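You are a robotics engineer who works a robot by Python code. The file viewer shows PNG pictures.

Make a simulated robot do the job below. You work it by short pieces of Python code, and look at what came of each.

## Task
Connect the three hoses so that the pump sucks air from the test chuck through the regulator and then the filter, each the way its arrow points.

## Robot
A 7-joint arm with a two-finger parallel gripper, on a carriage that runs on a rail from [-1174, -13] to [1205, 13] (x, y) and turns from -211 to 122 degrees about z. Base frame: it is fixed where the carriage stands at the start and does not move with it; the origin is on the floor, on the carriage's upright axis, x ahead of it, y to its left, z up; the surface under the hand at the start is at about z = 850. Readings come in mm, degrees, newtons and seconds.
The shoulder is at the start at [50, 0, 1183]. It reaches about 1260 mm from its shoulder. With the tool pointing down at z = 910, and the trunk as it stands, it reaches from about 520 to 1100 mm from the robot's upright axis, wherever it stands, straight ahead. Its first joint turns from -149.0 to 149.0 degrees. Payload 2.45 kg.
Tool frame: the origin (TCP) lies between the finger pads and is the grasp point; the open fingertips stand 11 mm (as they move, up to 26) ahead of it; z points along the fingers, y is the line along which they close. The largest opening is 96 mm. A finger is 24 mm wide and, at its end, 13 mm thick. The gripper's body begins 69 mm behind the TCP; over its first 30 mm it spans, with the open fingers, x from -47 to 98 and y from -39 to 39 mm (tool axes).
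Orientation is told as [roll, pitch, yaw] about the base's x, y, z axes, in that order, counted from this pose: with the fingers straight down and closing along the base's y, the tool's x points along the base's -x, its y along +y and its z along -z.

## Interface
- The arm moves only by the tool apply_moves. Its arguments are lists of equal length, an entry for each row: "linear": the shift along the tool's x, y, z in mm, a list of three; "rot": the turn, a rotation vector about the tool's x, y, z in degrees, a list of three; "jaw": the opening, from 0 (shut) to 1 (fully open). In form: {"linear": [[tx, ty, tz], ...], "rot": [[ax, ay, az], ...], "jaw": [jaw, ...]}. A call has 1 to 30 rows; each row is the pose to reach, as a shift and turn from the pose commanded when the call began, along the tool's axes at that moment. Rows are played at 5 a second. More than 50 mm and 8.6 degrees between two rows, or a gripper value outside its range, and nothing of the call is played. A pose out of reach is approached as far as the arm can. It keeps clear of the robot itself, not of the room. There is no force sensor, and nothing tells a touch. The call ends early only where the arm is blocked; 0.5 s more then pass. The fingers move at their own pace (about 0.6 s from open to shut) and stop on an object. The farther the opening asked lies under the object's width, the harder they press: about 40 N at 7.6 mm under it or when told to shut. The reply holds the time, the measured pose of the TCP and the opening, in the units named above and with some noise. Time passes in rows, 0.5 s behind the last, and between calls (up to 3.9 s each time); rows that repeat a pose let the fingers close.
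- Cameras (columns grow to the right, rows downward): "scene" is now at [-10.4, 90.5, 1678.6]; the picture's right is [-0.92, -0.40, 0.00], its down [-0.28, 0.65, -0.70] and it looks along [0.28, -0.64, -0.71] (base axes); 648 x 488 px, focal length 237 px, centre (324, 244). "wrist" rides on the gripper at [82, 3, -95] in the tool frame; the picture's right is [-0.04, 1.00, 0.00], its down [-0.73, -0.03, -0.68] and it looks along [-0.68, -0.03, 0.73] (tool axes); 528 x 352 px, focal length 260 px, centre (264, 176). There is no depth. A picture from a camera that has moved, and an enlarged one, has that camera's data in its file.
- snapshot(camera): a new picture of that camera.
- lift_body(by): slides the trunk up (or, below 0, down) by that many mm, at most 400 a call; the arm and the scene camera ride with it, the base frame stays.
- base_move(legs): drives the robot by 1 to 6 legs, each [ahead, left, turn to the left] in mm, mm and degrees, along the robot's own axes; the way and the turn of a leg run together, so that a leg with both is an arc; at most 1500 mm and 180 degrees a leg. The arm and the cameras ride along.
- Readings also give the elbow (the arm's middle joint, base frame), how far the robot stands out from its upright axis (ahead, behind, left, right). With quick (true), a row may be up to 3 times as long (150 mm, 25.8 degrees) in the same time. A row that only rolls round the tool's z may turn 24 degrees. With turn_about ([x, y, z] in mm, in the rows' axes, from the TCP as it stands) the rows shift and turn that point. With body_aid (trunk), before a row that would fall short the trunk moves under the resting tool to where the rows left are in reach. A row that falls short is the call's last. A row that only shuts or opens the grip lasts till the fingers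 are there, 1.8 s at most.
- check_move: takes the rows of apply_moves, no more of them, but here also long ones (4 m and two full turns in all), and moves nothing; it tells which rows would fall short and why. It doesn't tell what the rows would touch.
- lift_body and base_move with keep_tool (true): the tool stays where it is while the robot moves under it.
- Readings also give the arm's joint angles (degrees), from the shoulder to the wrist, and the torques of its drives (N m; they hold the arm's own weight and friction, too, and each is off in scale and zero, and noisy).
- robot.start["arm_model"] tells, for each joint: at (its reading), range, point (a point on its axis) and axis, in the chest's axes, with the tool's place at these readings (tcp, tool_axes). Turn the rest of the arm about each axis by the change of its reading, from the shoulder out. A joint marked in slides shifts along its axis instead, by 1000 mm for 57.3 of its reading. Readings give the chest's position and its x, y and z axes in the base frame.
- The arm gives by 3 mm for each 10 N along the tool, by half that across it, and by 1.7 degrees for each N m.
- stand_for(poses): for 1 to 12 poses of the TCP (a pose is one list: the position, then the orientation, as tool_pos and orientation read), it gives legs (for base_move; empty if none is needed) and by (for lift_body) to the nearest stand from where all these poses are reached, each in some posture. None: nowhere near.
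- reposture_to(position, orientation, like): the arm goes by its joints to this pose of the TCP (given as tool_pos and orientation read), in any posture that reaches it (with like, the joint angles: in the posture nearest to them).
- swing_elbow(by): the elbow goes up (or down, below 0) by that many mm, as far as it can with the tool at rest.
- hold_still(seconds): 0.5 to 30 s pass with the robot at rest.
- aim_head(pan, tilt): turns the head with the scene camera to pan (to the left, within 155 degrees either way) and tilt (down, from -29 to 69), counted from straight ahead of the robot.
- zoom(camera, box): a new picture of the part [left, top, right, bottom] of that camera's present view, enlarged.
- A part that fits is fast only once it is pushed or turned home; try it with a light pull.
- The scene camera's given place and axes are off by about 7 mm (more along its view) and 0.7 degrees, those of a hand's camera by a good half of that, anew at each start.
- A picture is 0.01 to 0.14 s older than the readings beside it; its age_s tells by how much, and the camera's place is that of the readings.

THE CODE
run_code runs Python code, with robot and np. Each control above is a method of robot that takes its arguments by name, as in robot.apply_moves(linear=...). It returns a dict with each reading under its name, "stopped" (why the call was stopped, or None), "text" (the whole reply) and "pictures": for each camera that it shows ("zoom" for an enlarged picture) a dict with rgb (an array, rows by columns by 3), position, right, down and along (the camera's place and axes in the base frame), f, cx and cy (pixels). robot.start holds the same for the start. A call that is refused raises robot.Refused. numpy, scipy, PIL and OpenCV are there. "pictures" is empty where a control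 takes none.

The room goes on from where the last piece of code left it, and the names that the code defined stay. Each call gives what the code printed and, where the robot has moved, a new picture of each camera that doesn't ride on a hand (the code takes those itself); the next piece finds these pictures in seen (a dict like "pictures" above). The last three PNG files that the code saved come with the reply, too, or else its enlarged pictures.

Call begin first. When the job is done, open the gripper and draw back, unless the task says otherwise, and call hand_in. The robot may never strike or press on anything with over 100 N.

Request:
begin()

```text
The code runs in /workdir/runs/start0.
time: 0.0
tool_pos: [66.2, -734.5, 1168.1]
orientation: [0.0, 0.0, -0.1]
gripper_width: 96.1
joint angles: [88.7, 105.4, 6.1, 11.2, 0.0, -105.4, -88.7]
joint torques: [-0.21, 33.44, 7.38, 7.1, -0.01, -0.14, -0.02]
elbow: [59.7, -639.2, 1357.9]
trunk travel left (down, up): [-688.0, 22.0]
robot x, y, heading: [0.7, -1.6, -0.1]
stands out: [1417.0, 1386.0, 230.0, 805.0]
chest position: [-0.2, -0.2, 1183.7]
chest axes: [[1.0, 0.0, 0.0], [0.0, 1.0, 0.0], [0.0, 0.0, 1.0]]
head pan, tilt: [-66.4, 45.4]
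at 0 s; pictures: scene
```

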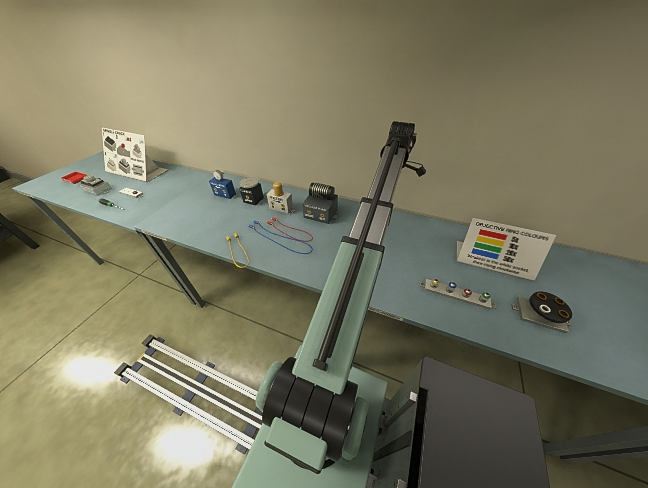

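```python
from PIL import Image
import json
print({k:v for k,v in robot.start.items() if k not in('pictures','text')})
z=robot.zoom(camera="scene",box=[195,155,355,275])
p=z['pictures']['zoom']
print({k:v for k,v in p.items() if k!='rgb'}, p['rgb'].shape)
Image.fromarray(p['rgb']).save('z.png')
w=robot.snapshot(camera="wrist")
p=w['pictures']['wrist']
print({k:v for k,v in p.items() if k!='rgb'}, p['rgb'].shape)
Image.fromarray(p['rgb']).save('w.png')
```

```text
{'stopped': None, 'time': 0.0, 'tool_pos': [66.2, -734.5, 1168.1], 'orientation': [0.0, 0.0, -0.1], 'gripper_width': 96.1, 'joint angles': [88.7, 105.4, 6.1, 11.2, 0.0, -105.4, -88.7], 'joint torques': [-0.21, 33.44, 7.38, 7.1, -0.01, -0.14, -0.02], 'elbow': [59.7, -639.2, 1357.9], 'trunk travel left (down, up)': [-688.0, 22.0], 'robot x, y, heading': [0.7, -1.6, -0.1], 'stands out': [1417.0, 1386.0, 230.0, 805.0], 'chest position': [-0.2, -0.2, 1183.7], 'chest axes': [[1.0, 0.0, 0.0], [0.0, 1.0, 0.0], [0.0, 0.0, 1.0]], 'head pan, tilt': [-66.4, 45.4], 'arm_model': {'at': [88.71, 105.36, 6.14, 11.21, 0.0, -105.36, -88.71], 'range': [[-147.0, 147.0], [38.0, 138.0], [0.0, 17.0], [0.0, 17.0], [-164.0, 164.0], [-115.0, 115.0], [-172.0, 172.0]], 'point': [[50.0, 0.0, -130.0], [50.0, 0.0, 0.0], [59.7, -431.2, 118.5], [64.4, -639.0, 175.6], [64.4, -639.0, 175.6], [66.5, -735.4, 202.1], [66.5, -735.4, 137.1]], 'axis': [[0.0, 0.0, -1.0], [-0.9997, -0.0225, 0.0], [0.0217, -0.964, 0.2649], [0.0217, -0.964, 0.2649], [0.0217, -0.964, 0.2649], [-0.9997, -0.0225, 0.0], [0.0, 0.0, -1.0]], 'slides': [False, False, True, True, False, False, False], 'tcp': [66.5, -735.4, -14.5], 'tool_axes': [[-1.0, 0.0, 0.0], [0.0, 1.0, 0.0], [0.0, 0.0, -1.0]]}}
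{'position': array([ -10.4,   90.5, 1678.6]), 'right': array([-0.9167, -0.3996,  0.    ]), 'down': array([-0.2846,  0.6529, -0.702 ]), 'along': array([ 0.2805, -0.6435, -0.7122]), 'f': 961.3, 'cx': 522.5, 'cy': 361.4, 'age_s': 0.107} (488, 648, 3)
{'position': array([ -15.8, -733.4, 1262.7]), 'right': array([ 3.970e-02,  9.992e-01, -6.000e-04]), 'down': array([ 0.7334, -0.0286,  0.6792]), 'along': array([ 0.6787, -0.0274, -0.7339]), 'f': 260.4, 'cx': 264.0, 'cy': 176.0, 'age_s': 0.088} (352, 528, 3)
at 0 s; pictures: z.png, w.png
```

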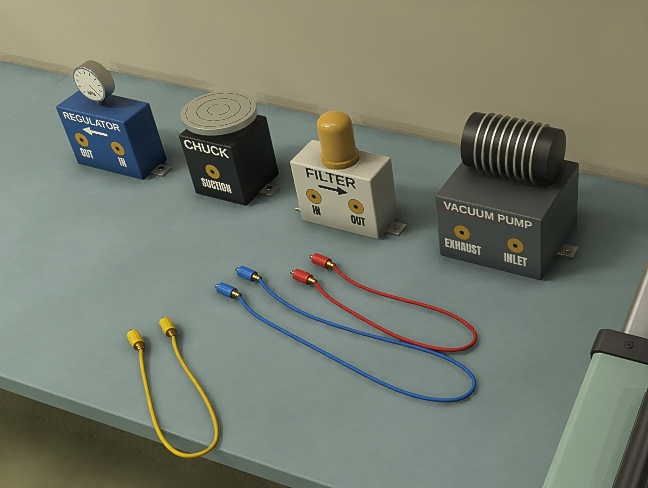

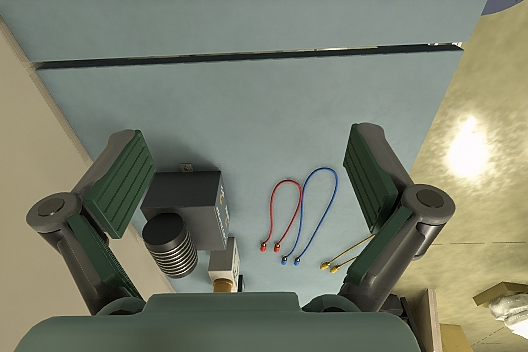

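```python
from scipy.spatial.transform import Rotation as Rot
import cv2
def ray(p,u,v):
    d=np.array(p['along'])+np.array(p['right'])*(u-p['cx'])/p['f']+np.array(p['down'])*(v-p['cy'])/p['f']
    return np.array(p['position'],float),d/np.linalg.norm(d)
def onz(p,u,v,z):
    o,d=ray(p,u,v); return o+d*(z-o[2])/d[2]
def ony(p,u,v,y):
    o,d=ray(p,u,v); return o+d*(y-o[1])/d[1]
def proj(p,X):
    d=np.array(X,float)-p['position']; z=d@p['along']
    return np.array([p['cx']+p['f']*(d@p['right'])/z,p['cy']+p['f']*(d@p['down'])/z])
def tri(obs):
    A=np.zeros((3,3));b=np.zeros(3)
    for p,u,v in obs:
        o,d=ray(p,u,v);M=np.eye(3)-np.outer(d,d);A+=M;b+=M@o
    X=np.linalg.solve(A,b)
    return X,[np.round(proj(p,X)-[u,v],1) for p,u,v in obs]
np.set_printoptions(precision=2,suppress=True)
z0=z['pictures']['zoom']; w0=w['pictures']['wrist']
for n,(u,v) in dict(y1=(135,338),y2=(167,325),b1=(226,290),b2=(246,273),r1=(302,276),r2=(320,261),yl=(195,456),bl=(470,385),rl=(475,340),regL=(77,170),regR=(142,179),chL=(196,194),chR=(246,205),fL=(301,220),fR=(379,238),pL=(440,256),pR=(541,279),edge1=(0,375),edge2=(340,485)).items():
    print(n,onz(z0,u,v,855))
print(tri([(z0,320,261),(w0,263,247)]),tri([(z0,226,290),(w0,297,262)]))
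for b,n in (([200,160,280,220],'a'),([262,172,342,232],'b'),([215,205,295,265],'c')):
    p=robot.zoom(camera="scene",box=b)['pictures']['zoom']
    Image.fromarray(p['rgb']).save(n+'.png')
```

```text
y1 [ 767.98 -499.93  855.  ]
y2 [ 746.73 -534.69  855.  ]
b1 [ 718.77 -619.16  855.  ]
b2 [ 714.9  -658.02  855.  ]
r1 [ 643.64 -682.41  855.  ]
r2 [ 638.46 -718.44  855.  ]
yl [ 584.99 -376.61  855.  ]
bl [ 354.95 -593.33  855.  ]
rl [ 382.3  -664.19  855.  ]
regL [1085.95 -755.95  855.  ]
regR [ 981.54 -776.08  855.  ]
chL [ 885.04 -777.1   855.  ]
chR [ 802.85 -783.78  855.  ]
fL [ 711.28 -785.2   855.  ]
fR [ 590.5  -793.44  855.  ]
pL [ 495.74 -792.17  855.  ]
pR [ 352.44 -802.73  855.  ]
edge1 [ 873.19 -385.17  855.  ]
edge2 [ 418.55 -405.93  855.  ]
(array([ 673.38, -760.52,  822.79]), [array([-1.8, -6.1]), array([ 1.2, -2.7])]) (array([ 754.8 , -653.86,  827.83]), [array([-2.4, -7.4]), array([ 1.2, -3.1])])
at 0 s; pictures: a.png, b.png, c.png
```

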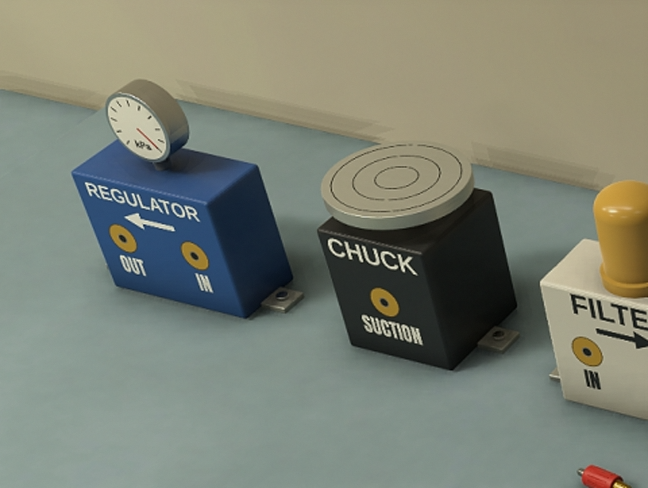

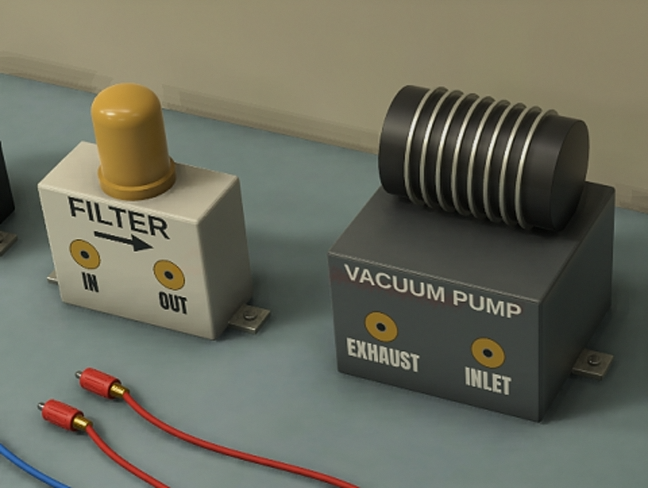

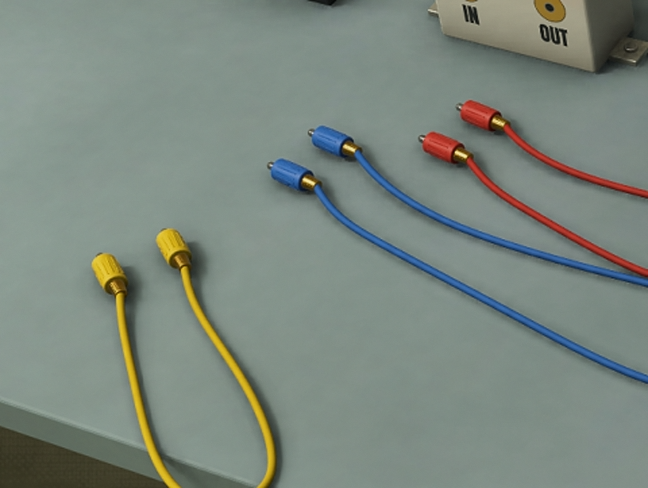

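```python
R0=np.diag([-1.,1,-1])
S={'r':None,'jaw':1.0}
def Rof(o): return Rot.from_euler('xyz',o,degrees=True).as_matrix()@R0
def oof(R): return Rot.from_matrix(R@R0.T).as_euler('xyz',degrees=True)
def upd(r,show=True):
    S['r']=r
    if show: print('t',r['time'],'pos',r['tool_pos'],'ori',r['orientation'],'w',r['gripper_width'],'stop',r['stopped'])
    return r
def cur():
    r=S['r']; return np.array(r['tool_pos'],float),Rof(r['orientation'])
def Rt(tipaz,lean=0):
    # tool -x points (horizontally) to azimuth tipaz ; lean>0: fingers point toward the tip direction
    a=np.radians(tipaz); t=np.array([np.cos(a),np.sin(a),0]); up=np.array([0,0,1.]); l=np.radians(lean)
    zt=-up*np.cos(l)+t*np.sin(l); xt=-t*np.cos(l)-up*np.sin(l)
    return np.column_stack([xt,np.cross(zt,xt),zt])
def rows(P,R,step=35,rstep=7,minn=1):
    p,Rc=cur()
    if R is None: R=Rc
    d=Rc.T@(np.array(P,float)-p); rv=Rot.from_matrix(Rc.T@R).as_rotvec(degrees=True)
    n=max(minn,int(np.ceil(max(np.linalg.norm(d)/step,np.linalg.norm(rv)/rstep))))
    return [(d*(i+1)/n).tolist() for i in range(n)],[(rv*(i+1)/n).tolist() for i in range(n)]
def go(P,R=None,jaw=None,step=35,rstep=7,hold=1,show=True):
    if jaw is not None: S['jaw']=jaw
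    while True:
        L,A=rows(P,R,step,rstep)
        if R is None: A=[[0,0,0]]*len(L)
        last=len(L)<=30-hold
        if last: L+= [L[-1]]*hold; A+=[A[-1]]*hold
        else: L=L[:25];A=A[:25]
        r=upd(robot.apply_moves(linear=L,rot=A,jaw=[S['jaw']]*len(L)),show)
        if last or r['stopped']: return r
def rel(d,step=10,hold=1,show=True):
    p,Rc=cur(); dl=Rc.T@np.array(d,float); n=max(1,int(np.ceil(np.linalg.norm(d)/step)))
    L=[(dl*(i+1)/n).tolist() for i in range(n)]; L+=[L[-1]]*hold
    return upd(robot.apply_moves(linear=L,rot=[[0,0,0]]*len(L),jaw=[S['jaw']]*len(L)),show)
def grip(j,n=3):
    S['jaw']=j
    return upd(robot.apply_moves(linear=[[0,0,0]]*n,rot=[[0,0,0]]*n,jaw=[j]*n))
def snap(cam,name=None,up=1):
    r=robot.snapshot(camera=cam); p=r['pictures'][cam]
    if name:
        im=Image.fromarray(p['rgb'])
        if up!=1: im=im.resize((im.width*up,im.height*up),Image.LANCZOS)
        im.save(name+'.png')
    return p
def zoom(cam,box,name=None):
    p=robot.zoom(camera=cam,box=[float(b) for b in box])['pictures']['zoom']
    if name: Image.fromarray(p['rgb']).save(name+'.png')
    return p
r=upd(robot.base_move(legs=[[700,0,0]]))
print(r['text'])
go([760,-560,1120],Rt(-90,0))
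r=upd(robot.aim_head(pan=-90,tilt=45))
print(r['text'])
w1=snap('wrist','w',2)
```

```text
t 4.1 pos [779.7, -728.2, 1168.7] ori [0.0, 0.0, -0.7] w 96.1 stop None
time: 4.1
tool_pos: [779.7, -728.2, 1168.7]
orientation: [0.0, 0.0, -0.7]
gripper_width: 96.1
joint angles: [88.7, 105.4, 6.1, 11.2, 0.0, -105.4, -88.7]
joint torques: [-0.3, 33.19, 7.28, 7.18, 0.03, -0.12, -0.03]
elbow: [780.7, -633.6, 1359.1]
trunk travel left (down, up): [-688.0, 22.0]
robot x, y, heading: [723.4, 6.6, -0.7]
stands out: [696.0, 2109.0, 230.0, 805.0]
chest position: [722.3, 8.1, 1182.5]
chest axes: [[0.9999, -0.0116, -0.0001], [0.0116, 0.9999, -0.0001], [0.0001, 0.0001, 1.0]]
head pan, tilt: [-66.4, 45.4]
t 7.4 pos [759.0, -559.4, 1120.2] ori [0.0, -0.2, -89.7] w 96.1 stop None
t 8.7 pos [759.0, -559.4, 1120.2] ori [-0.1, -0.2, -89.6] w 96.1 stop None
time: 8.7
tool_pos: [759.0, -559.4, 1120.2]
orientation: [-0.1, -0.2, -89.6]
gripper_width: 96.1
joint angles: [90.5, 105.2, 1.3, 6.0, -0.1, -105.1, -1.6]
joint torques: [-0.32, 25.48, 7.78, 7.33, 0.08, -0.17, -0.04]
elbow: [765.1, -460.5, 1309.6]
trunk travel left (down, up): [-688.0, 22.0]
robot x, y, heading: [723.7, 6.6, -0.7]
stands out: [696.0, 2109.0, 220.0, 613.0]
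chest position: [722.5, 8.0, 1182.5]
chest axes: [[0.9999, -0.0116, 0.0], [0.0116, 0.9999, 0.0], [0.0, 0.0, 1.0]]
head pan, tilt: [-90.0, 45.0]
at 9 s; pictures: scene, w.png
```

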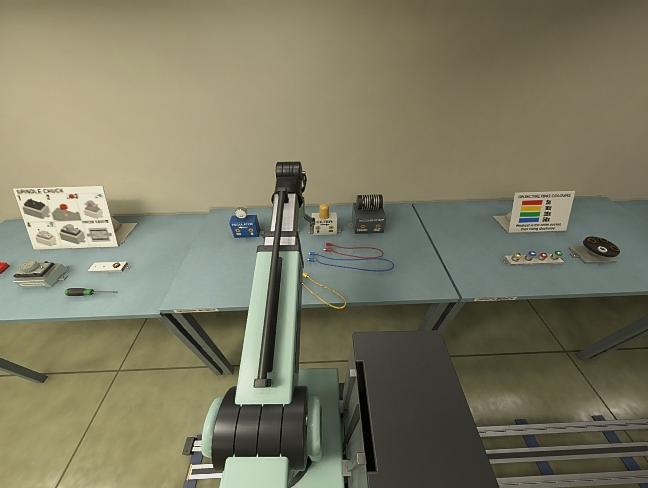

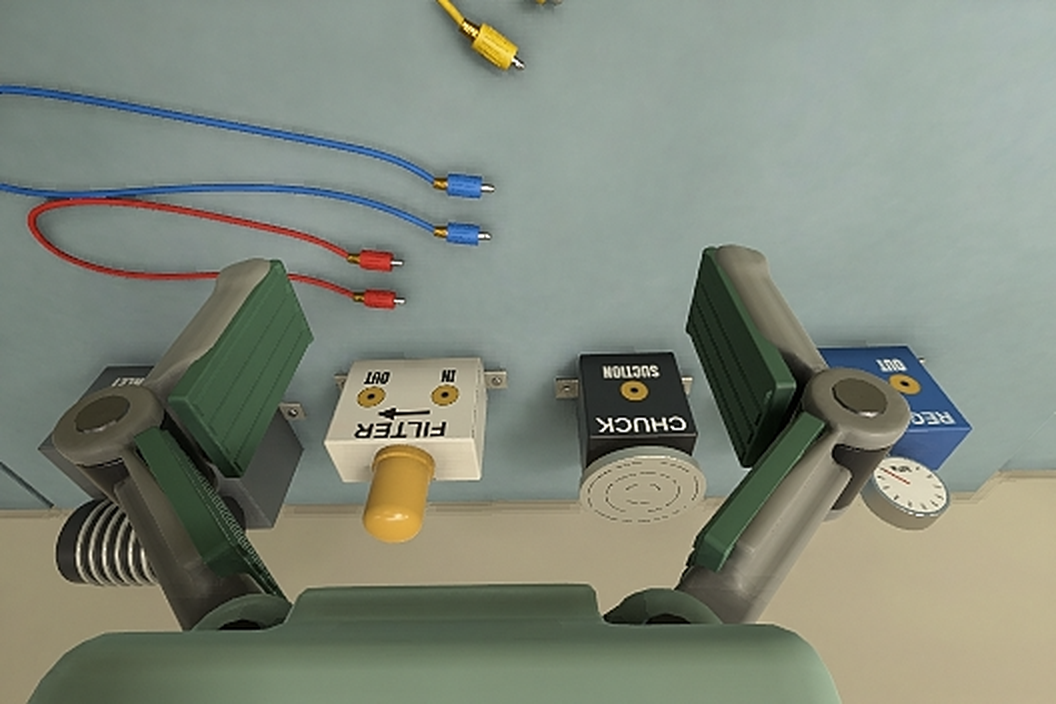

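```python
V=[]
def view(name=None):
    r=robot.snapshot(camera='wrist'); p=r['pictures']['wrist']
    p['tp'],p['tR']=cur()
    V.append(p)
    if name: Image.fromarray(p['rgb']).resize((1056,704),Image.LANCZOS).save(name+'.png')
    return p
print(robot.snapshot(camera='wrist').keys())
go([980,-640,1000],Rt(-90,15)); view('a')
go([760,-640,1000],Rt(-90,15)); view('b')
go([520,-640,1000],Rt(-90,15)); view('c')
print(S['r']['text'])
```

```text
dict_keys(['stopped', 'text', 'taken', 'pictures'])
t 10.9 pos [982.6, -642.8, 997.4] ori [0.0, -14.8, -90.1] w 96.1 stop None
t 13.1 pos [761.0, -636.7, 1003.8] ori [0.1, -14.8, -90.1] w 96.1 stop None
t 15.4 pos [518.5, -638.7, 999.0] ori [0.2, -15.1, -90.1] w 96.1 stop None
time: 15.4
tool_pos: [518.5, -638.7, 999.0]
orientation: [0.2, -15.1, -90.1]
gripper_width: 96.1
joint angles: [112.8, 92.2, 3.3, 7.1, 6.2, -78.3, -23.9]
joint torques: [0.06, 28.73, 0.51, 0.46, 0.3, 0.12, -0.11]
elbow: [557.3, -488.1, 1205.1]
joints allow a turn about the tool's z of: [190.0, -140.0]
trunk travel left (down, up): [-688.0, 22.0]
robot x, y, heading: [723.7, 6.6, -0.7]
stands out: [696.0, 2109.0, 220.0, 673.0]
chest position: [722.5, 8.0, 1182.5]
chest axes: [[0.9999, -0.0116, 0.0], [0.0116, 0.9999, 0.0], [0.0, 0.0, 1.0]]
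head pan, tilt: [-90.0, 45.0]
at 15 s; pictures: scene, a.png, b.png, c.png
```

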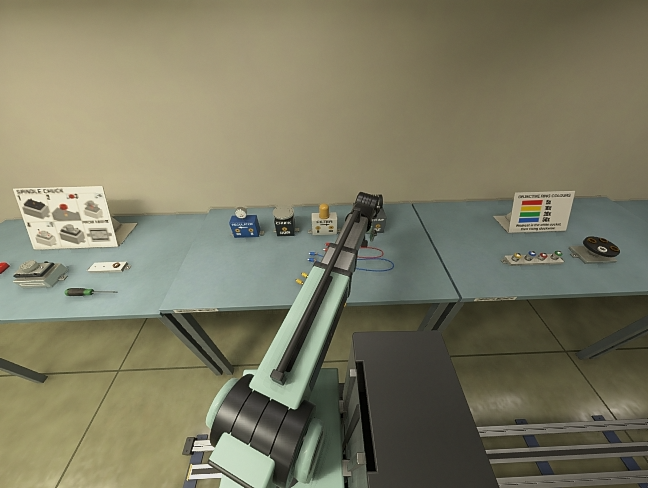

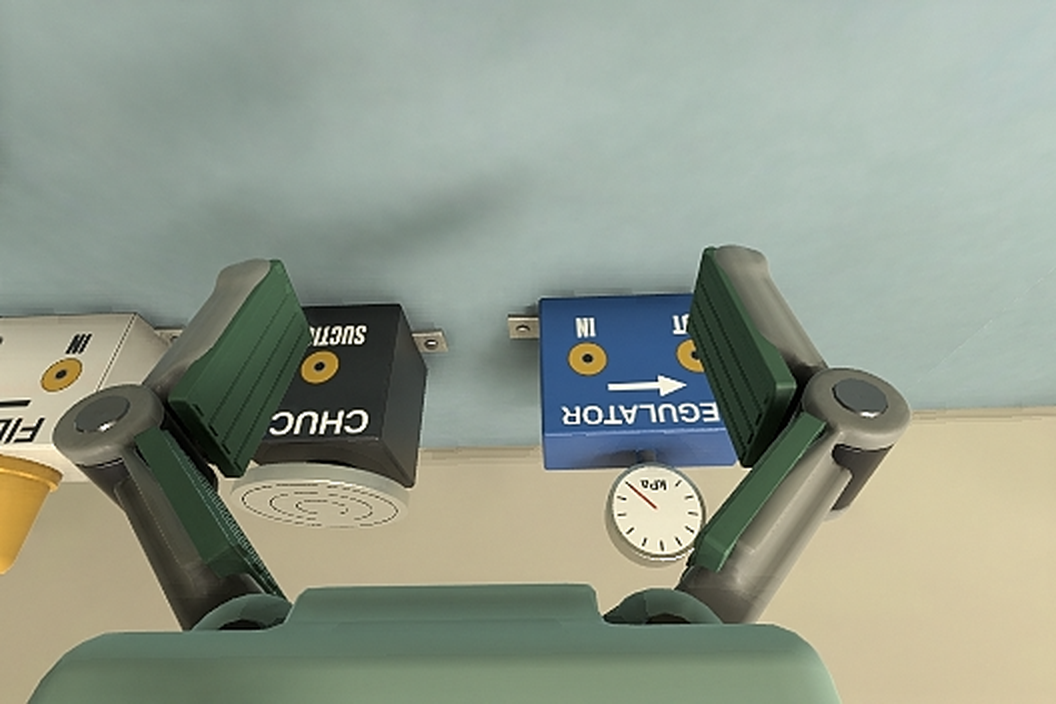

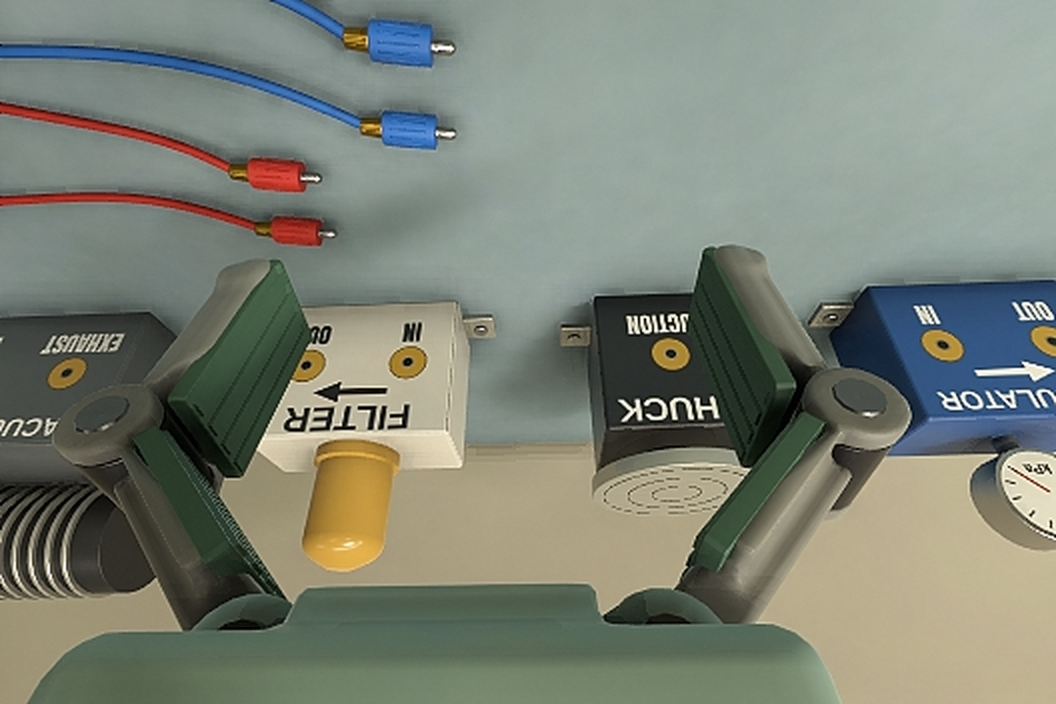

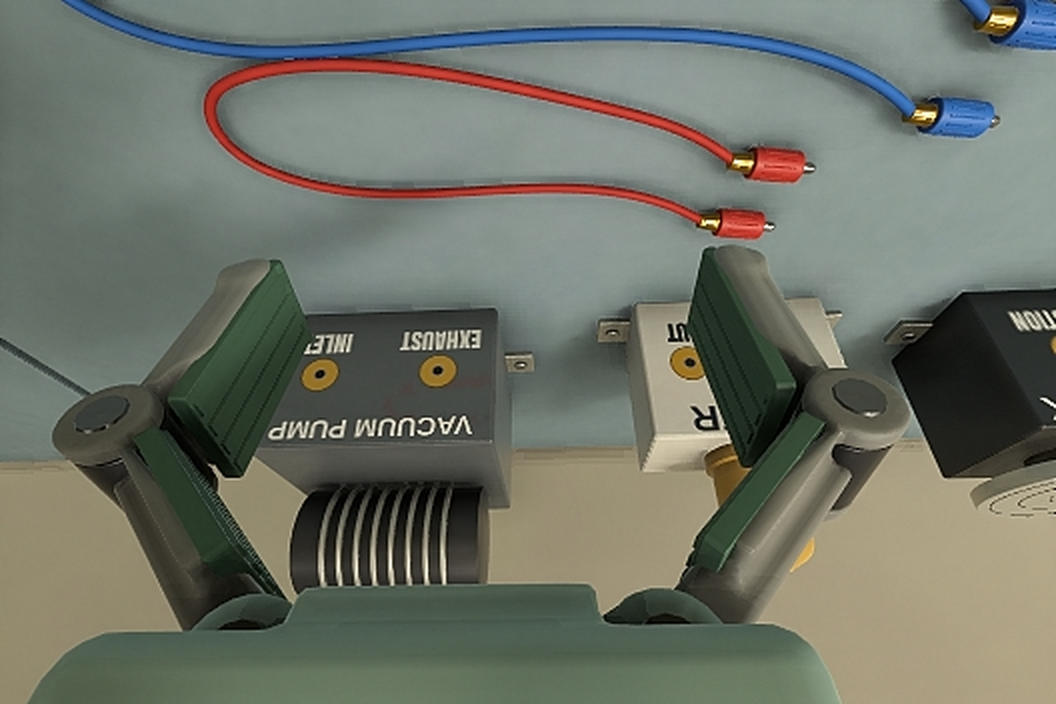

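```python
a,b,c=V[:3]
def h(p,u,v): return (p,u/2,v/2)
P={}
for n,o in dict(regIN=[h(a,588,359),h(b,942,346)],chuck=[h(a,320,367),h(b,672,354),h(w1,634,391)],fIN=[h(a,61,374),h(b,408,362),h(w1,445,395)],fOUT=[h(b,306,365),h(c,689,363),h(w1,371,398)],exh=[h(b,67,373),h(c,438,371)],
   r2=[h(b,297,232),h(c,742,224),h(w1,379,299)],r1=[h(b,276,175),h(c,779,165),h(w1,376,261)],b2=[h(b,411,131),h(c,962,118),h(w1,463,234)],b1=[h(b,400,43),h(w1,464,186)],tabF=[h(b,481,329),h(w1,497,380)],tabC=[h(b,574,336),h(w1,567,387),h(c,908,332)]).items():
    X,res=tri(o);P[n]=X;print(n,X,res)
P['regOUT']=ony(w1,905/2,385/2,P['regIN'][1]);P['inlet']=ony(c,160,187,P['exh'][1]);print(P['regOUT'],P['inlet'])
zoom('wrist',[175,156,263,215],'a')
zoom('wrist',[340,60,430,120],'b')
```

```text
regIN [1014.9  -816.27  899.01] [array([0. , 0.7]), array([-0. , -0.7])]
chuck [ 846.3  -817.34  899.05] [array([0.4, 1.2]), array([-0.9, -0. ]), array([ 0.4, -0.9])]
fIN [ 677.24 -818.1   898.37] [array([0.8, 1.4]), array([-0.4, -0.1]), array([ 0., -1.])]
fOUT [ 612.18 -816.54  901.77] [array([-0. ,  1.6]), array([-0.4, -0.3]), array([ 0.4, -1. ])]
exh [ 455.72 -814.22  902.41] [array([-0. ,  0.8]), array([ 0. , -0.9])]
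r2 [ 629.91 -737.27  863.02] [array([-0.8,  1.4]), array([-0.3, -0.6]), array([ 0.8, -0.5])]
r1 [ 635.8  -699.47  863.12] [array([-0.4,  2. ]), array([-0.2, -0.9]), array([ 0.6, -0.7])]
b2 [ 707.47 -678.72  862.4 ] [array([-0.9,  1.8]), array([ 0.2, -1.4]), array([ 0.7, -0.3])]
b1 [ 708.57 -649.08  842.73] [array([0.4, 1. ]), array([-0.2, -0.5])]
tabF [ 719.14 -853.37  849.43] [array([-0.1, -0. ]), array([0.1, 0. ])]
tabC [ 789.17 -859.26  855.6 ] [array([0.1, 0.6]), array([-0.1,  0.1]), array([ 0.1, -0.7])]
[1079.92 -816.27  901.27] [ 380.83 -814.22  903.14]
at 15 s; pictures: a.png, b.png
```

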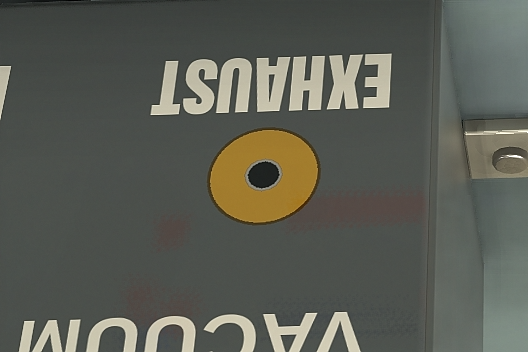

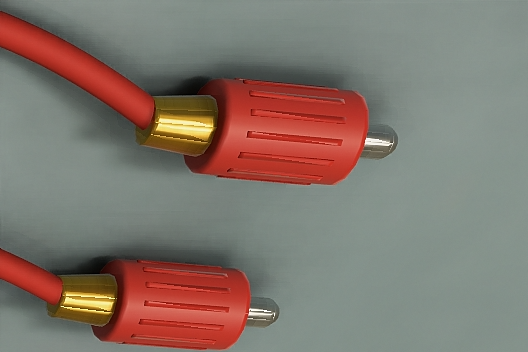

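```python
from scipy import ndimage as ndi
SOCK=['regOUT','regIN','chuck','fIN','fOUT','exh','inlet']
def zoom_at(cam,uv,k=6,name=None):
    W,H=(528,352) if cam=='wrist' else (648,488)
    w_,h_=W/k,H/k
    l=min(max(uv[0]-w_/2,0),W-w_); t=min(max(uv[1]-h_/2,0),H-h_)
    return zoom(cam,[l,t,l+w_,t+h_],name)
def find_ring(p,X):
    im=p['rgb']; hsv=cv2.cvtColor(np.ascontiguousarray(im),cv2.COLOR_RGB2HSV)
    m=(hsv[...,0]>12)&(hsv[...,0]<30)&(hsv[...,1]>140)&(hsv[...,2]>70)
    m=ndi.binary_opening(m,iterations=1)
    lab,n=ndi.label(m); uv=proj(p,X); best=None
    for i in range(1,n+1):
        mm=lab==i
        if mm.sum()<500: continue
        f=ndi.binary_fill_holes(mm); hole=f&~mm
        l2,n2=ndi.label(hole)
        if n2==0: continue
        sz=ndi.sum(hole,l2,range(1,n2+1)); hole=l2==(1+np.argmax(sz))
        if not 0.04<hole.sum()/f.sum()<0.25: continue
        cy,cx=ndi.center_of_mass(hole); fy,fx=ndi.center_of_mass(f)
        d=np.hypot(cx-uv[0],cy-uv[1])
        if np.hypot(cx-fx,cy-fy)>0.12*np.sqrt(f.sum()/np.pi): continue
        if best is None or d<best[0]: best=(d,cx+.5,cy+.5,f.sum(),hole.sum())
    if best is None or best[0]>110: return None
    return best[1:]
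OBS=[];NV=[0]
def survey(names=SOCK):
    p=view(); NV[0]+=1; got=[]
    for n in names:
        uv=proj(p,P[n])
        if (P[n]-p['position'])@p['along']<50 or not(15<uv[0]<513 and 15<uv[1]<290): continue
        q=zoom_at('wrist',uv,5); f=find_ring(q,P[n])
        if f: 
            OBS.append(dict(n=n,v=NV[0],u=f[0],w=f[1],area=f[2],harea=f[3],q={k:v for k,v in q.items() if k!='rgb'},tp=p['tp'],tR=p['tR'])); got.append((n,np.round(np.array(f[:2])-proj(q,P[n]),1)))
    print(got)
survey()
for pos,az,lean in [([400,-680,960],-90,20),([480,-690,960],-120,20),([520,-690,960],-60,10),([640,-700,950],-90,20),([640,-660,1050],-90,0),([760,-690,960],-115,25),([760,-690,960],-65,25),([850,-700,950],-90,20),([940,-680,1000],-115,0),([960,-690,960],-60,15),([1050,-700,950],-90,20),([1030,-600,1000],-90,30)]:
    go(pos,Rt(az,lean),hold=3); survey()
```

```text
[('exh', array([-0.5,  3.4])), ('inlet', array([-0. ,  0.9]))]
t 17.0 pos [397.1, -680.0, 956.3] ori [0.0, -20.2, -89.9] w 96.1 stop None
[('fOUT', array([0.9, 4.6])), ('exh', array([-9.6,  6.1])), ('inlet', array([-8.5,  2.7]))]
t 18.6 pos [482.6, -691.3, 961.9] ori [-0.2, -20.0, -120.5] w 96.1 stop None
[('exh', array([ 21.6, -14.4])), ('inlet', array([ 16.5, -14.9]))]
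t 21.1 pos [519.6, -689.6, 960.9] ori [-0.1, -9.8, -59.7] w 96.1 stop None
[('regOUT', array([-13.7,   5.2])), ('regIN', array([-13.2,  12. ])), ('fIN', array([-7.8, 18.2])), ('fOUT', array([-17.5,   8.1])), ('inlet', array([-28. ,  12.7]))]
t 22.8 pos [639.6, -700.0, 949.1] ori [0.2, -20.0, -90.1] w 96.1 stop None
[('chuck', array([18.6, -3.6])), ('fIN', array([21.8, -1.5])), ('fOUT', array([ 15.3, -13.3]))]
t 24.3 pos [639.8, -660.2, 1052.5] ori [-0.2, -0.1, -90.0] w 96.1 stop None
[('chuck', array([8.9, 6.8])), ('fIN', array([10.9,  8.9])), ('fOUT', array([5.9, 5.3]))]
t 26.2 pos [760.9, -689.2, 960.2] ori [0.2, -25.0, -114.8] w 96.1 stop None
[('chuck', array([29.2, -7.4])), ('fIN', array([11.3, -2.2])), ('fOUT', array([  7.9, -11.6]))]
t 28.5 pos [758.3, -692.3, 959.4] ori [-0.1, -24.8, -65.2] w 96.1 stop None
[('chuck', array([-16.1,   3.7])), ('fOUT', array([-5.6, -6.6]))]
t 30.0 pos [852.5, -697.4, 950.8] ori [0.2, -20.2, -90.1] w 96.1 stop None
[('regOUT', array([ 3.8, -8.4])), ('regIN', array([-1.8,  2.6])), ('chuck', array([-3.2,  0.3])), ('fOUT', array([  3.4, -10.2]))]
t 31.7 pos [938.4, -678.8, 999.5] ori [-0.2, 0.2, -115.1] w 96.1 stop None
[('regOUT', array([ 14.7, -24.6])), ('chuck', array([-5.4, -5.9])), ('fIN', array([-10.9,  -1. ])), ('exh', array([-4.5, -1.1]))]
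t 34.2 pos [960.9, -692.2, 959.3] ori [-0.1, -15.1, -59.8] w 96.1 stop None
[('regOUT', array([-16.7,  -0.2])), ('regIN', array([-23.8,   8.3])), ('chuck', array([-29.1,   8.9]))]
t 36.2 pos [1051.0, -700.0, 948.6] ori [0.3, -20.0, -90.1] w 96.1 stop None
[('regOUT', array([  5.3, -18.8])), ('regIN', array([-6.6, -7.7])), ('chuck', array([-16.9,  -9.2]))]
t 37.6 pos [1031.7, -599.4, 998.5] ori [0.0, -30.0, -90.0] w 96.1 stop None
[('regOUT', array([ 0.4, -8.5])), ('regIN', array([-4.3, -1.1])), ('fIN', array([-0.1, -3.1]))]
at 38 s; pictures: scene, 101_zoom.png, 102_zoom.png, 103_zoom.png
```

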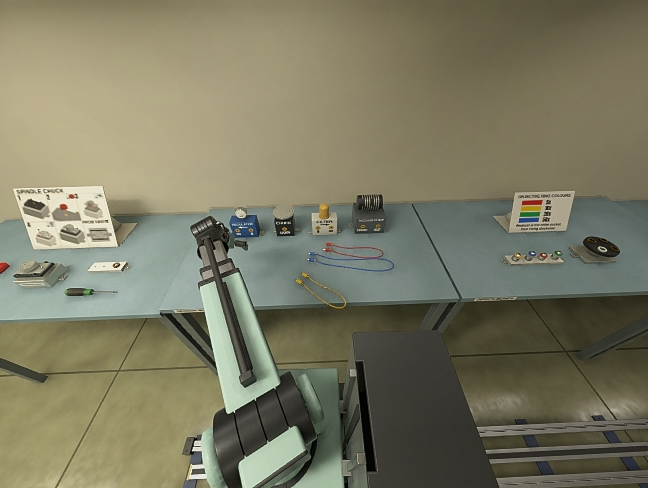

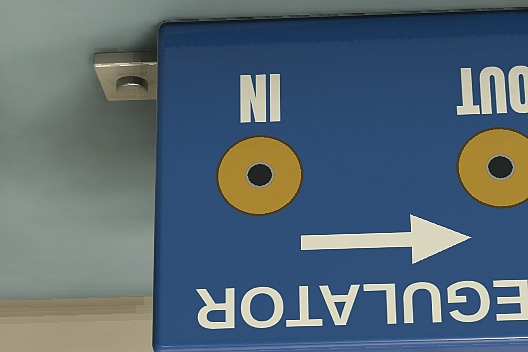

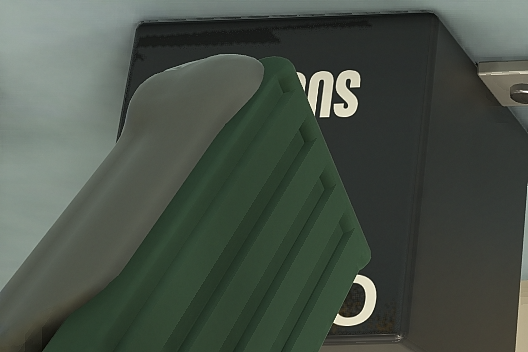

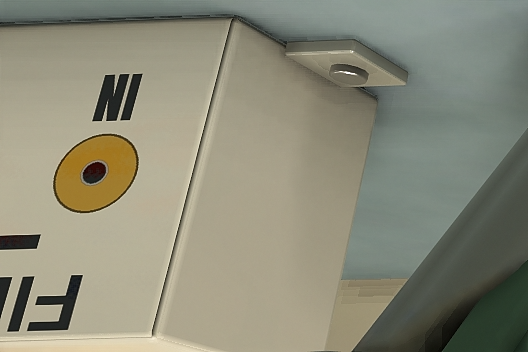

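```python
from scipy.optimize import least_squares
def camR(q): return np.column_stack([q['right'],q['down'],q['along']])
def corr(q,c,e=None):
    Rc=camR(q); o=dict(q)
    pos=q['position']+Rc@c[:3]; Rn=Rc@Rot.from_rotvec(np.radians(c[3:6])).as_matrix()
    if e is not None:
        pos=pos+e[:3]; Rn=Rot.from_rotvec(np.radians(e[3:])).as_matrix()@Rn
    o['position']=pos;o['right'],o['down'],o['along']=Rn.T
    if len(c)>6:o['f']=q['f']*(1+c[6]/100)
    return o
def fit(usef=False,sp=0.3,sr=0.1):
    vs=sorted({o['v'] for o in OBS})
    def f(x,raw=False):
        c=x[:7].copy(); X=x[7:28].reshape(7,3); E=x[28:].reshape(-1,6); r=[]
        for o in OBS:
            q=corr(o['q'],c,E[vs.index(o['v'])]); r+=list((proj(q,X[SOCK.index(o['n'])])-[o['u'],o['w']])/0.7)
        if raw: return np.array(r)*0.7
        return np.r_[r,c[:3]/4,c[3:6]/0.5,c[6]/(1 if usef else 1e-3),(E/np.array([sp]*3+[sr]*3)).ravel()]
    x0=np.r_[np.zeros(7),np.array([P[n] for n in SOCK]).ravel(),np.zeros(6*len(vs))]
    s=least_squares(f,x0); cov=np.linalg.inv(s.jac.T@s.jac); sd=np.sqrt(np.diag(cov))
    print('cost',s.cost*2,'nobs',2*len(OBS),'c',s.x[:7],'sd',sd[:7]); print(np.c_[s.x[7:28].reshape(7,3),sd[7:28].reshape(7,3)]); print('E rms',s.x[28:].reshape(-1,6).std(0),'res',f(s.x,True).std())
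    return s.x
x=fit(True); x=fit(False)
for p in V[-5:]:
    print(p['tR'].T@(p['position']-p['tp']), Rot.from_matrix(p['tR'].T@camR(p)).as_rotvec(degrees=True))
```

```text
cost 76.46547589031957 nobs 80 c [ 6.4   3.73  7.06  0.15  0.31 -0.27 -0.14] sd [0.44 0.82 0.9  0.1  0.07 0.05 0.26]
[[1087.14 -819.51  899.97    0.48    0.75    0.91]
 [1021.01 -820.2   900.04    0.45    0.66    0.89]
 [ 853.9  -821.52  900.38    0.47    0.51    0.86]
 [ 687.33 -823.5   900.21    0.49    0.47    0.87]
 [ 621.38 -824.4   900.1     0.48    0.51    0.91]
 [ 462.22 -826.61  899.71    0.43    0.71    0.92]
 [ 385.88 -827.61  899.59    0.51    0.93    0.97]]
E rms [0.29 0.26 0.24 0.11 0.05 0.08] res 0.2572565589036553
cost 76.74141027095452 nobs 80 c [ 6.36  3.65  6.72  0.14  0.31 -0.27 -0.  ] sd [0.43 0.81 0.63 0.1  0.07 0.05 0.  ]
[[1087.03 -819.45  899.98    0.43    0.74    0.91]
 [1020.92 -820.14  900.05    0.42    0.65    0.89]
 [ 853.85 -821.44  900.4     0.46    0.48    0.86]
 [ 687.33 -823.45  900.22    0.49    0.46    0.87]
 [ 621.4  -824.35  900.1     0.48    0.5     0.91]
 [ 462.23 -826.61  899.68    0.43    0.71    0.92]
 [ 385.9  -827.62  899.56    0.5     0.93    0.97]]
E rms [0.29 0.26 0.24 0.11 0.05 0.08] res 0.2626914847724892
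[ 80.78   3.04 -95.24] [-33.08 -34.17  87.57]
[ 81.89   3.1  -95.23] [-32.99 -34.28  87.54]
[ 81.38   2.47 -95.81] [-32.88 -34.19  87.51]
[ 83.6    5.21 -95.42] [-32.93 -34.44  87.45]
[ 79.41   4.1  -95.27] [-33.08 -34.31  87.61]
at 38 s; pictures: none, as the robot has not moved
```

```python
C=x[:6].copy()
for i,n in enumerate(SOCK): P[n]=x[7+3*i:10+3*i].copy()
for i in range(6):
    r=upd(robot.hold_still(seconds=0.5)); p=snap('wrist'); tp,tR=cur()
    print('   ',p['position'],tR.T@(p['position']-tp),Rot.from_matrix(tR.T@camR(p)).as_rotvec(degrees=True))
go([1000,-620,1020],Rt(-90,20),hold=3)
for i in range(6):
    p=snap('wrist'); tp,tR=cur()
    print('   ',p['position'],tR.T@(p['position']-tp),Rot.from_matrix(tR.T@camR(p)).as_rotvec(degrees=True));r=upd(robot.hold_still(seconds=0.5))
for o in OBS: 
    q=corr(o['q'],C); d=P[o['n']]-q['position']; zc=d@q['along']; cosv=abs(d[1])/np.linalg.norm(d); cosc=zc/np.linalg.norm(d)
    k=(q['f']/zc)**2*cosv/cosc
    print(round(2*np.sqrt(o['area']/k/np.pi),2),round(2*np.sqrt(o['harea']/k/np.pi),2),end=' | ')
```

```text
t 38.1 pos [1031.7, -599.5, 998.4] ori [0.0, -30.0, -90.0] w 96.1 stop None
    [1035.8 -483.2 1041.3] [ 79.27   4.1  -95.3 ] [-33.04 -34.27  87.6 ]
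t 38.6 pos [1031.7, -599.4, 998.4] ori [0.0, -30.0, -90.0] w 96.1 stop None
    [1035.8 -483.1 1041.3] [ 79.27   4.1  -95.3 ] [-33.03 -34.27  87.6 ]
t 39.1 pos [1031.7, -599.4, 998.4] ori [0.0, -30.0, -90.0] w 96.1 stop None
    [1035.8 -483.1 1041.3] [ 79.27   4.1  -95.3 ] [-33.03 -34.27  87.6 ]
t 39.6 pos [1031.7, -599.4, 998.4] ori [0.0, -30.0, -90.0] w 96.1 stop None
    [1035.8 -483.1 1041.3] [ 79.27   4.1  -95.3 ] [-33.03 -34.26  87.6 ]
t 40.2 pos [1031.7, -599.4, 998.4] ori [0.0, -30.0, -90.0] w 96.1 stop None
    [1035.8 -483.1 1041.3] [ 79.27   4.1  -95.3 ] [-33.03 -34.26  87.6 ]
t 40.7 pos [1031.7, -599.4, 998.4] ori [0.0, -30.0, -90.0] w 96.1 stop None
    [1035.8 -483.1 1041.3] [ 79.27   4.1  -95.3 ] [-33.03 -34.26  87.6 ]
t 41.8 pos [998.1, -619.4, 1021.5] ori [-0.2, -20.0, -89.9] w 96.1 stop None
    [1002.4 -510.9 1083.6] [ 80.71   4.16 -95.48] [-32.91 -34.23  87.72]
t 42.3 pos [998.2, -619.4, 1021.6] ori [-0.2, -20.0, -89.9] w 96.1 stop None
    [1002.6 -511.  1083.7] [ 80.62   4.26 -95.44] [-32.86 -34.31  87.68]
t 42.8 pos [998.2, -619.4, 1021.6] ori [-0.2, -20.0, -89.9] w 96.1 stop None
    [1002.6 -511.  1083.7] [ 80.62   4.26 -95.44] [-32.87 -34.32  87.68]
t 43.3 pos [998.2, -619.4, 1021.6] ori [-0.2, -20.0, -89.9] w 96.1 stop None
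    [1002.6 -511.  1083.7] [ 80.62   4.26 -95.44] [-32.87 -34.32  87.68]
t 43.8 pos [998.2, -619.4, 1021.6] ori [-0.2, -20.0, -89.9] w 96.1 stop None
    [1002.6 -511.  1083.7] [ 80.62   4.26 -95.44] [-32.87 -34.32  87.68]
t 44.3 pos [998.2, -619.5, 1021.6] ori [-0.2, -20.0, -89.9] w 96.1 stop None
    [1002.6 -511.  1083.7] [ 80.71   4.26 -95.48] [-32.87 -34.32  87.68]
t 44.8 pos [998.2, -619.5, 1021.6] ori [-0.2, -20.0, -89.9] w 96.1 stop None
22.85 7.95 | 22.71 7.97 | 23.0 8.01 | 23.08 7.9 | 22.96 7.97 | 22.93 7.93 | 22.7 7.95 | 20.91 10.09 | 21.46 9.48 | 22.87 8.15 | 22.93 7.99 | 22.8 8.03 | 23.31 8.02 | 22.79 7.93 | 22.83 7.88 | 22.67 8.19 | 22.83 8.05 | 22.87 8.01 | 23.13 7.95 | 22.91 7.87 | 22.52 7.85 | 22.98 7.99 | 23.05 7.93 | 23.3 8.07 | 22.97 8.02 | 23.22 7.92 | 22.83 7.82 | 22.97 8.0 | 22.27 8.23 | 21.82 8.43 | 20.92 9.1 | 22.83 8.12 | 22.96 7.99 | 22.8 8.07 | 23.22 8.02 | 23.02 7.98 | 21.38 8.03 | 22.6 8.06 | 22.52 8.01 | 22.77 7.8 |
at 45 s; pictures: scene
```

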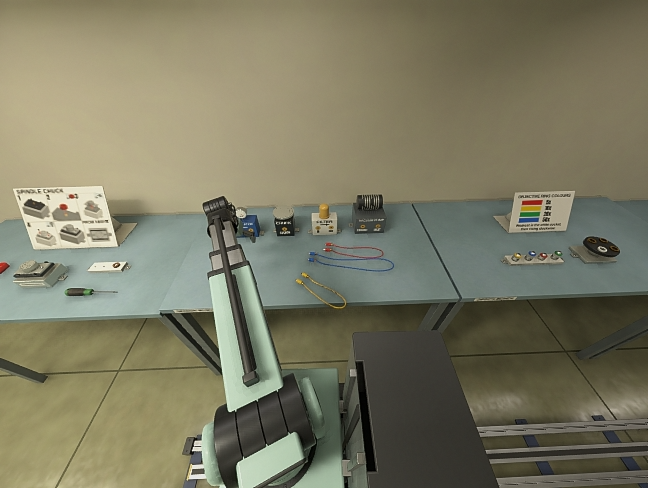

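```python
mt=np.array([p['tR'].T@(p['position']-p['tp']) for p in V]); mr=Rot.from_matrix([p['tR'].T@camR(p) for p in V]).mean()
print(mt.mean(0),mt.std(0),mr.as_matrix())
MT=np.array([82.,3.,-95.])*0.5+mt.mean(0)*0.5; MR=mr.as_matrix()
def tool_of(p):
    Rc=camR(p); U,_,Vt=np.linalg.svd(Rc); R=(U@Vt)@MR.T
    return p['position']-R@MT,R
def cur():
    return tool_of(robot.snapshot(camera='wrist')['pictures']['wrist'])
def wz(X,k=4,name=None):
    p=corr(snap('wrist'),C); q=zoom_at('wrist',proj(p,X),k,name); o=corr(q,C); o['tool']=tool_of(q); return o
def ww(name=None):
    q=snap('wrist',name,2); o=corr(q,C); o['tool']=tool_of(q); return o
print('true cam in tool',MT+MR@C[:3])
go([640,-720,1020],Rt(-90,0))
go([640,-780,1060],Rt(-90,-10),hold=3); 
go([640,-690,960],Rt(-90,0),hold=3)
A1=ww('a')
go([630,-725,930],Rt(0,0),jaw=0.6,hold=3)
A2=ww('b')
```

```text
[ 82.     4.02 -95.32] [1.09 0.98 0.95] [[-0.04 -0.73 -0.68]
 [ 1.   -0.03 -0.03]
 [ 0.   -0.68  0.73]]
true cam in tool [ 74.5    9.57 -92.71]
t 47.8 pos [638.7, -721.2, 1020.6] ori [0.2, 0.1, -90.0] w 96.1 stop None
t 49.0 pos [641.6, -777.2, 1059.3] ori [-0.3, 9.8, -90.1] w 96.1 stop None
t 50.5 pos [635.9, -691.2, 964.4] ori [-0.1, 0.1, -89.9] w 96.1 stop None
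t 53.8 pos [632.0, -724.5, 929.2] ori [-0.1, 0.1, 0.0] w 58.2 stop None
at 54 s; pictures: scene, a.png, b.png
```

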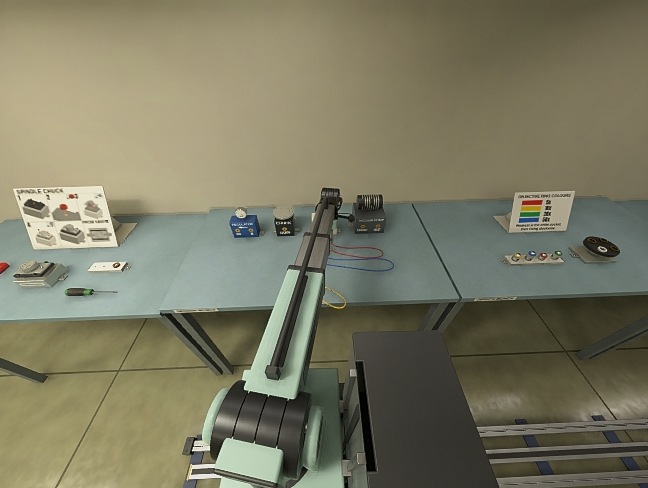

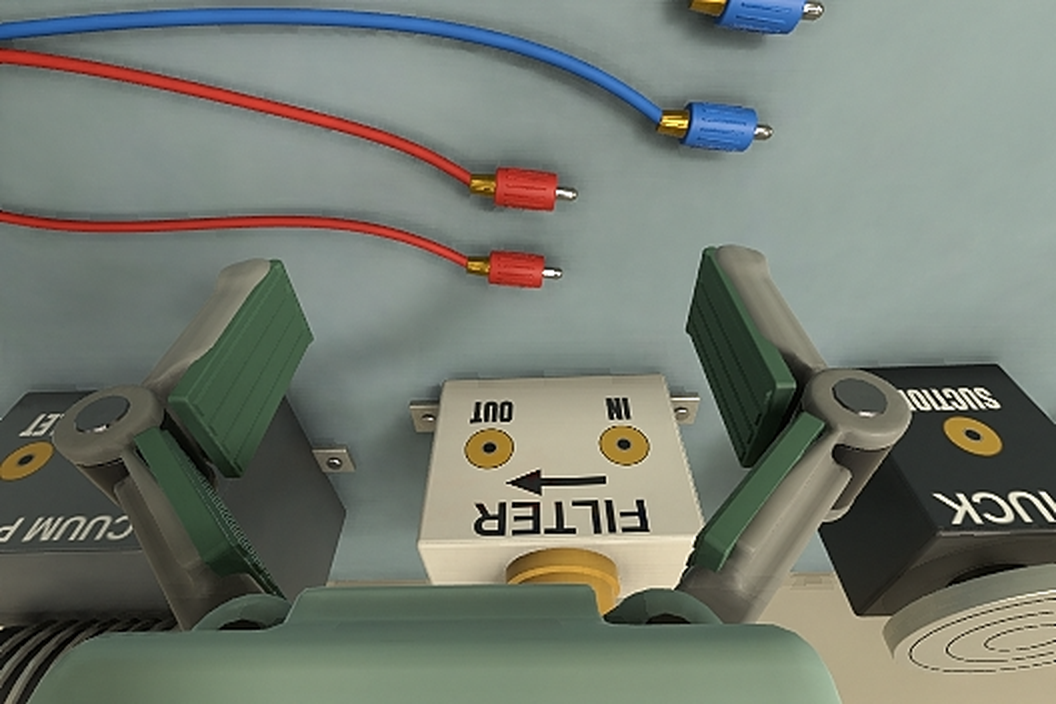

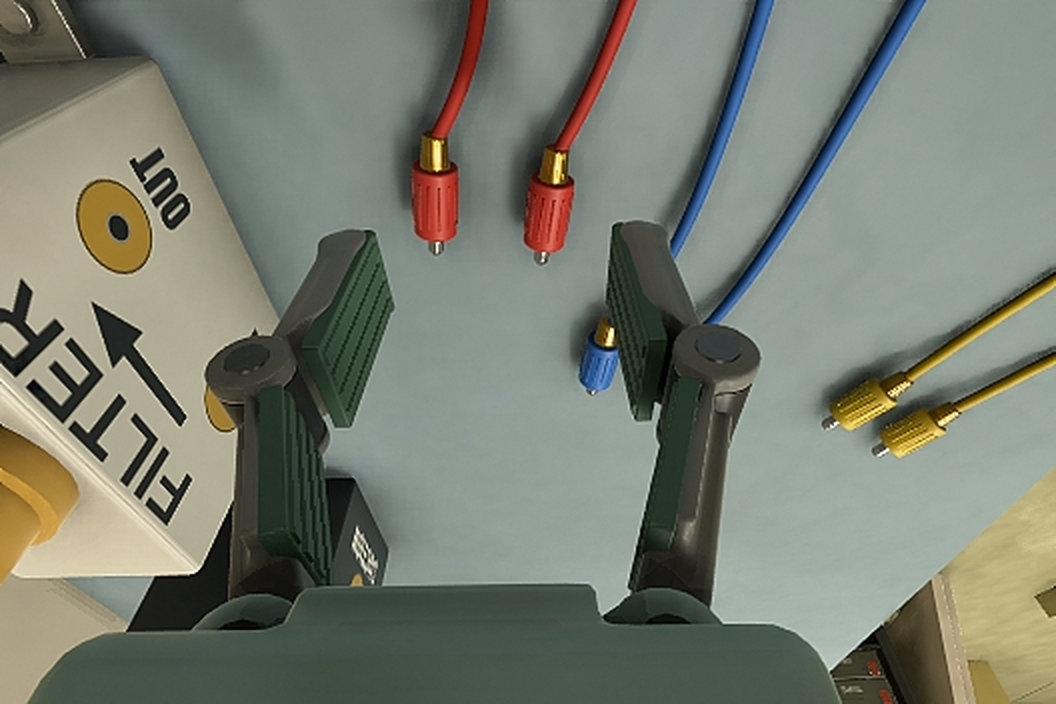

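```python
X,res=tri([h(A1,516,269),h(A2,435,202)]);print(X,res); P['r2']=X
X,res=tri([h(A1,526,189),h(A2,550,214)]);print(X,res); P['r1']=X
Z1=wz(P['r2'],5,'a')
go([640,-735,945],Rt(-90,-10),hold=3)
Z2=wz(P['r2'],5,'b')
go([640,-690,915],Rt(-90,15),hold=3)
Z3=wz(P['r2'],5,'c')
```

```text
[ 636.86 -749.17  857.21] [array([0.5, 0.7]), array([ 0.8, -0.9])]
[ 642.55 -710.64  857.79] [array([0.4, 0.5]), array([ 0.5, -0.6])]
t 57.1 pos [641.1, -735.4, 946.1] ori [0.0, 9.8, -90.0] w 58.2 stop None
t 58.6 pos [639.8, -690.5, 914.4] ori [-0.2, -15.2, -89.9] w 58.2 stop None
at 59 s; pictures: scene, a.png, b.png, c.png
```

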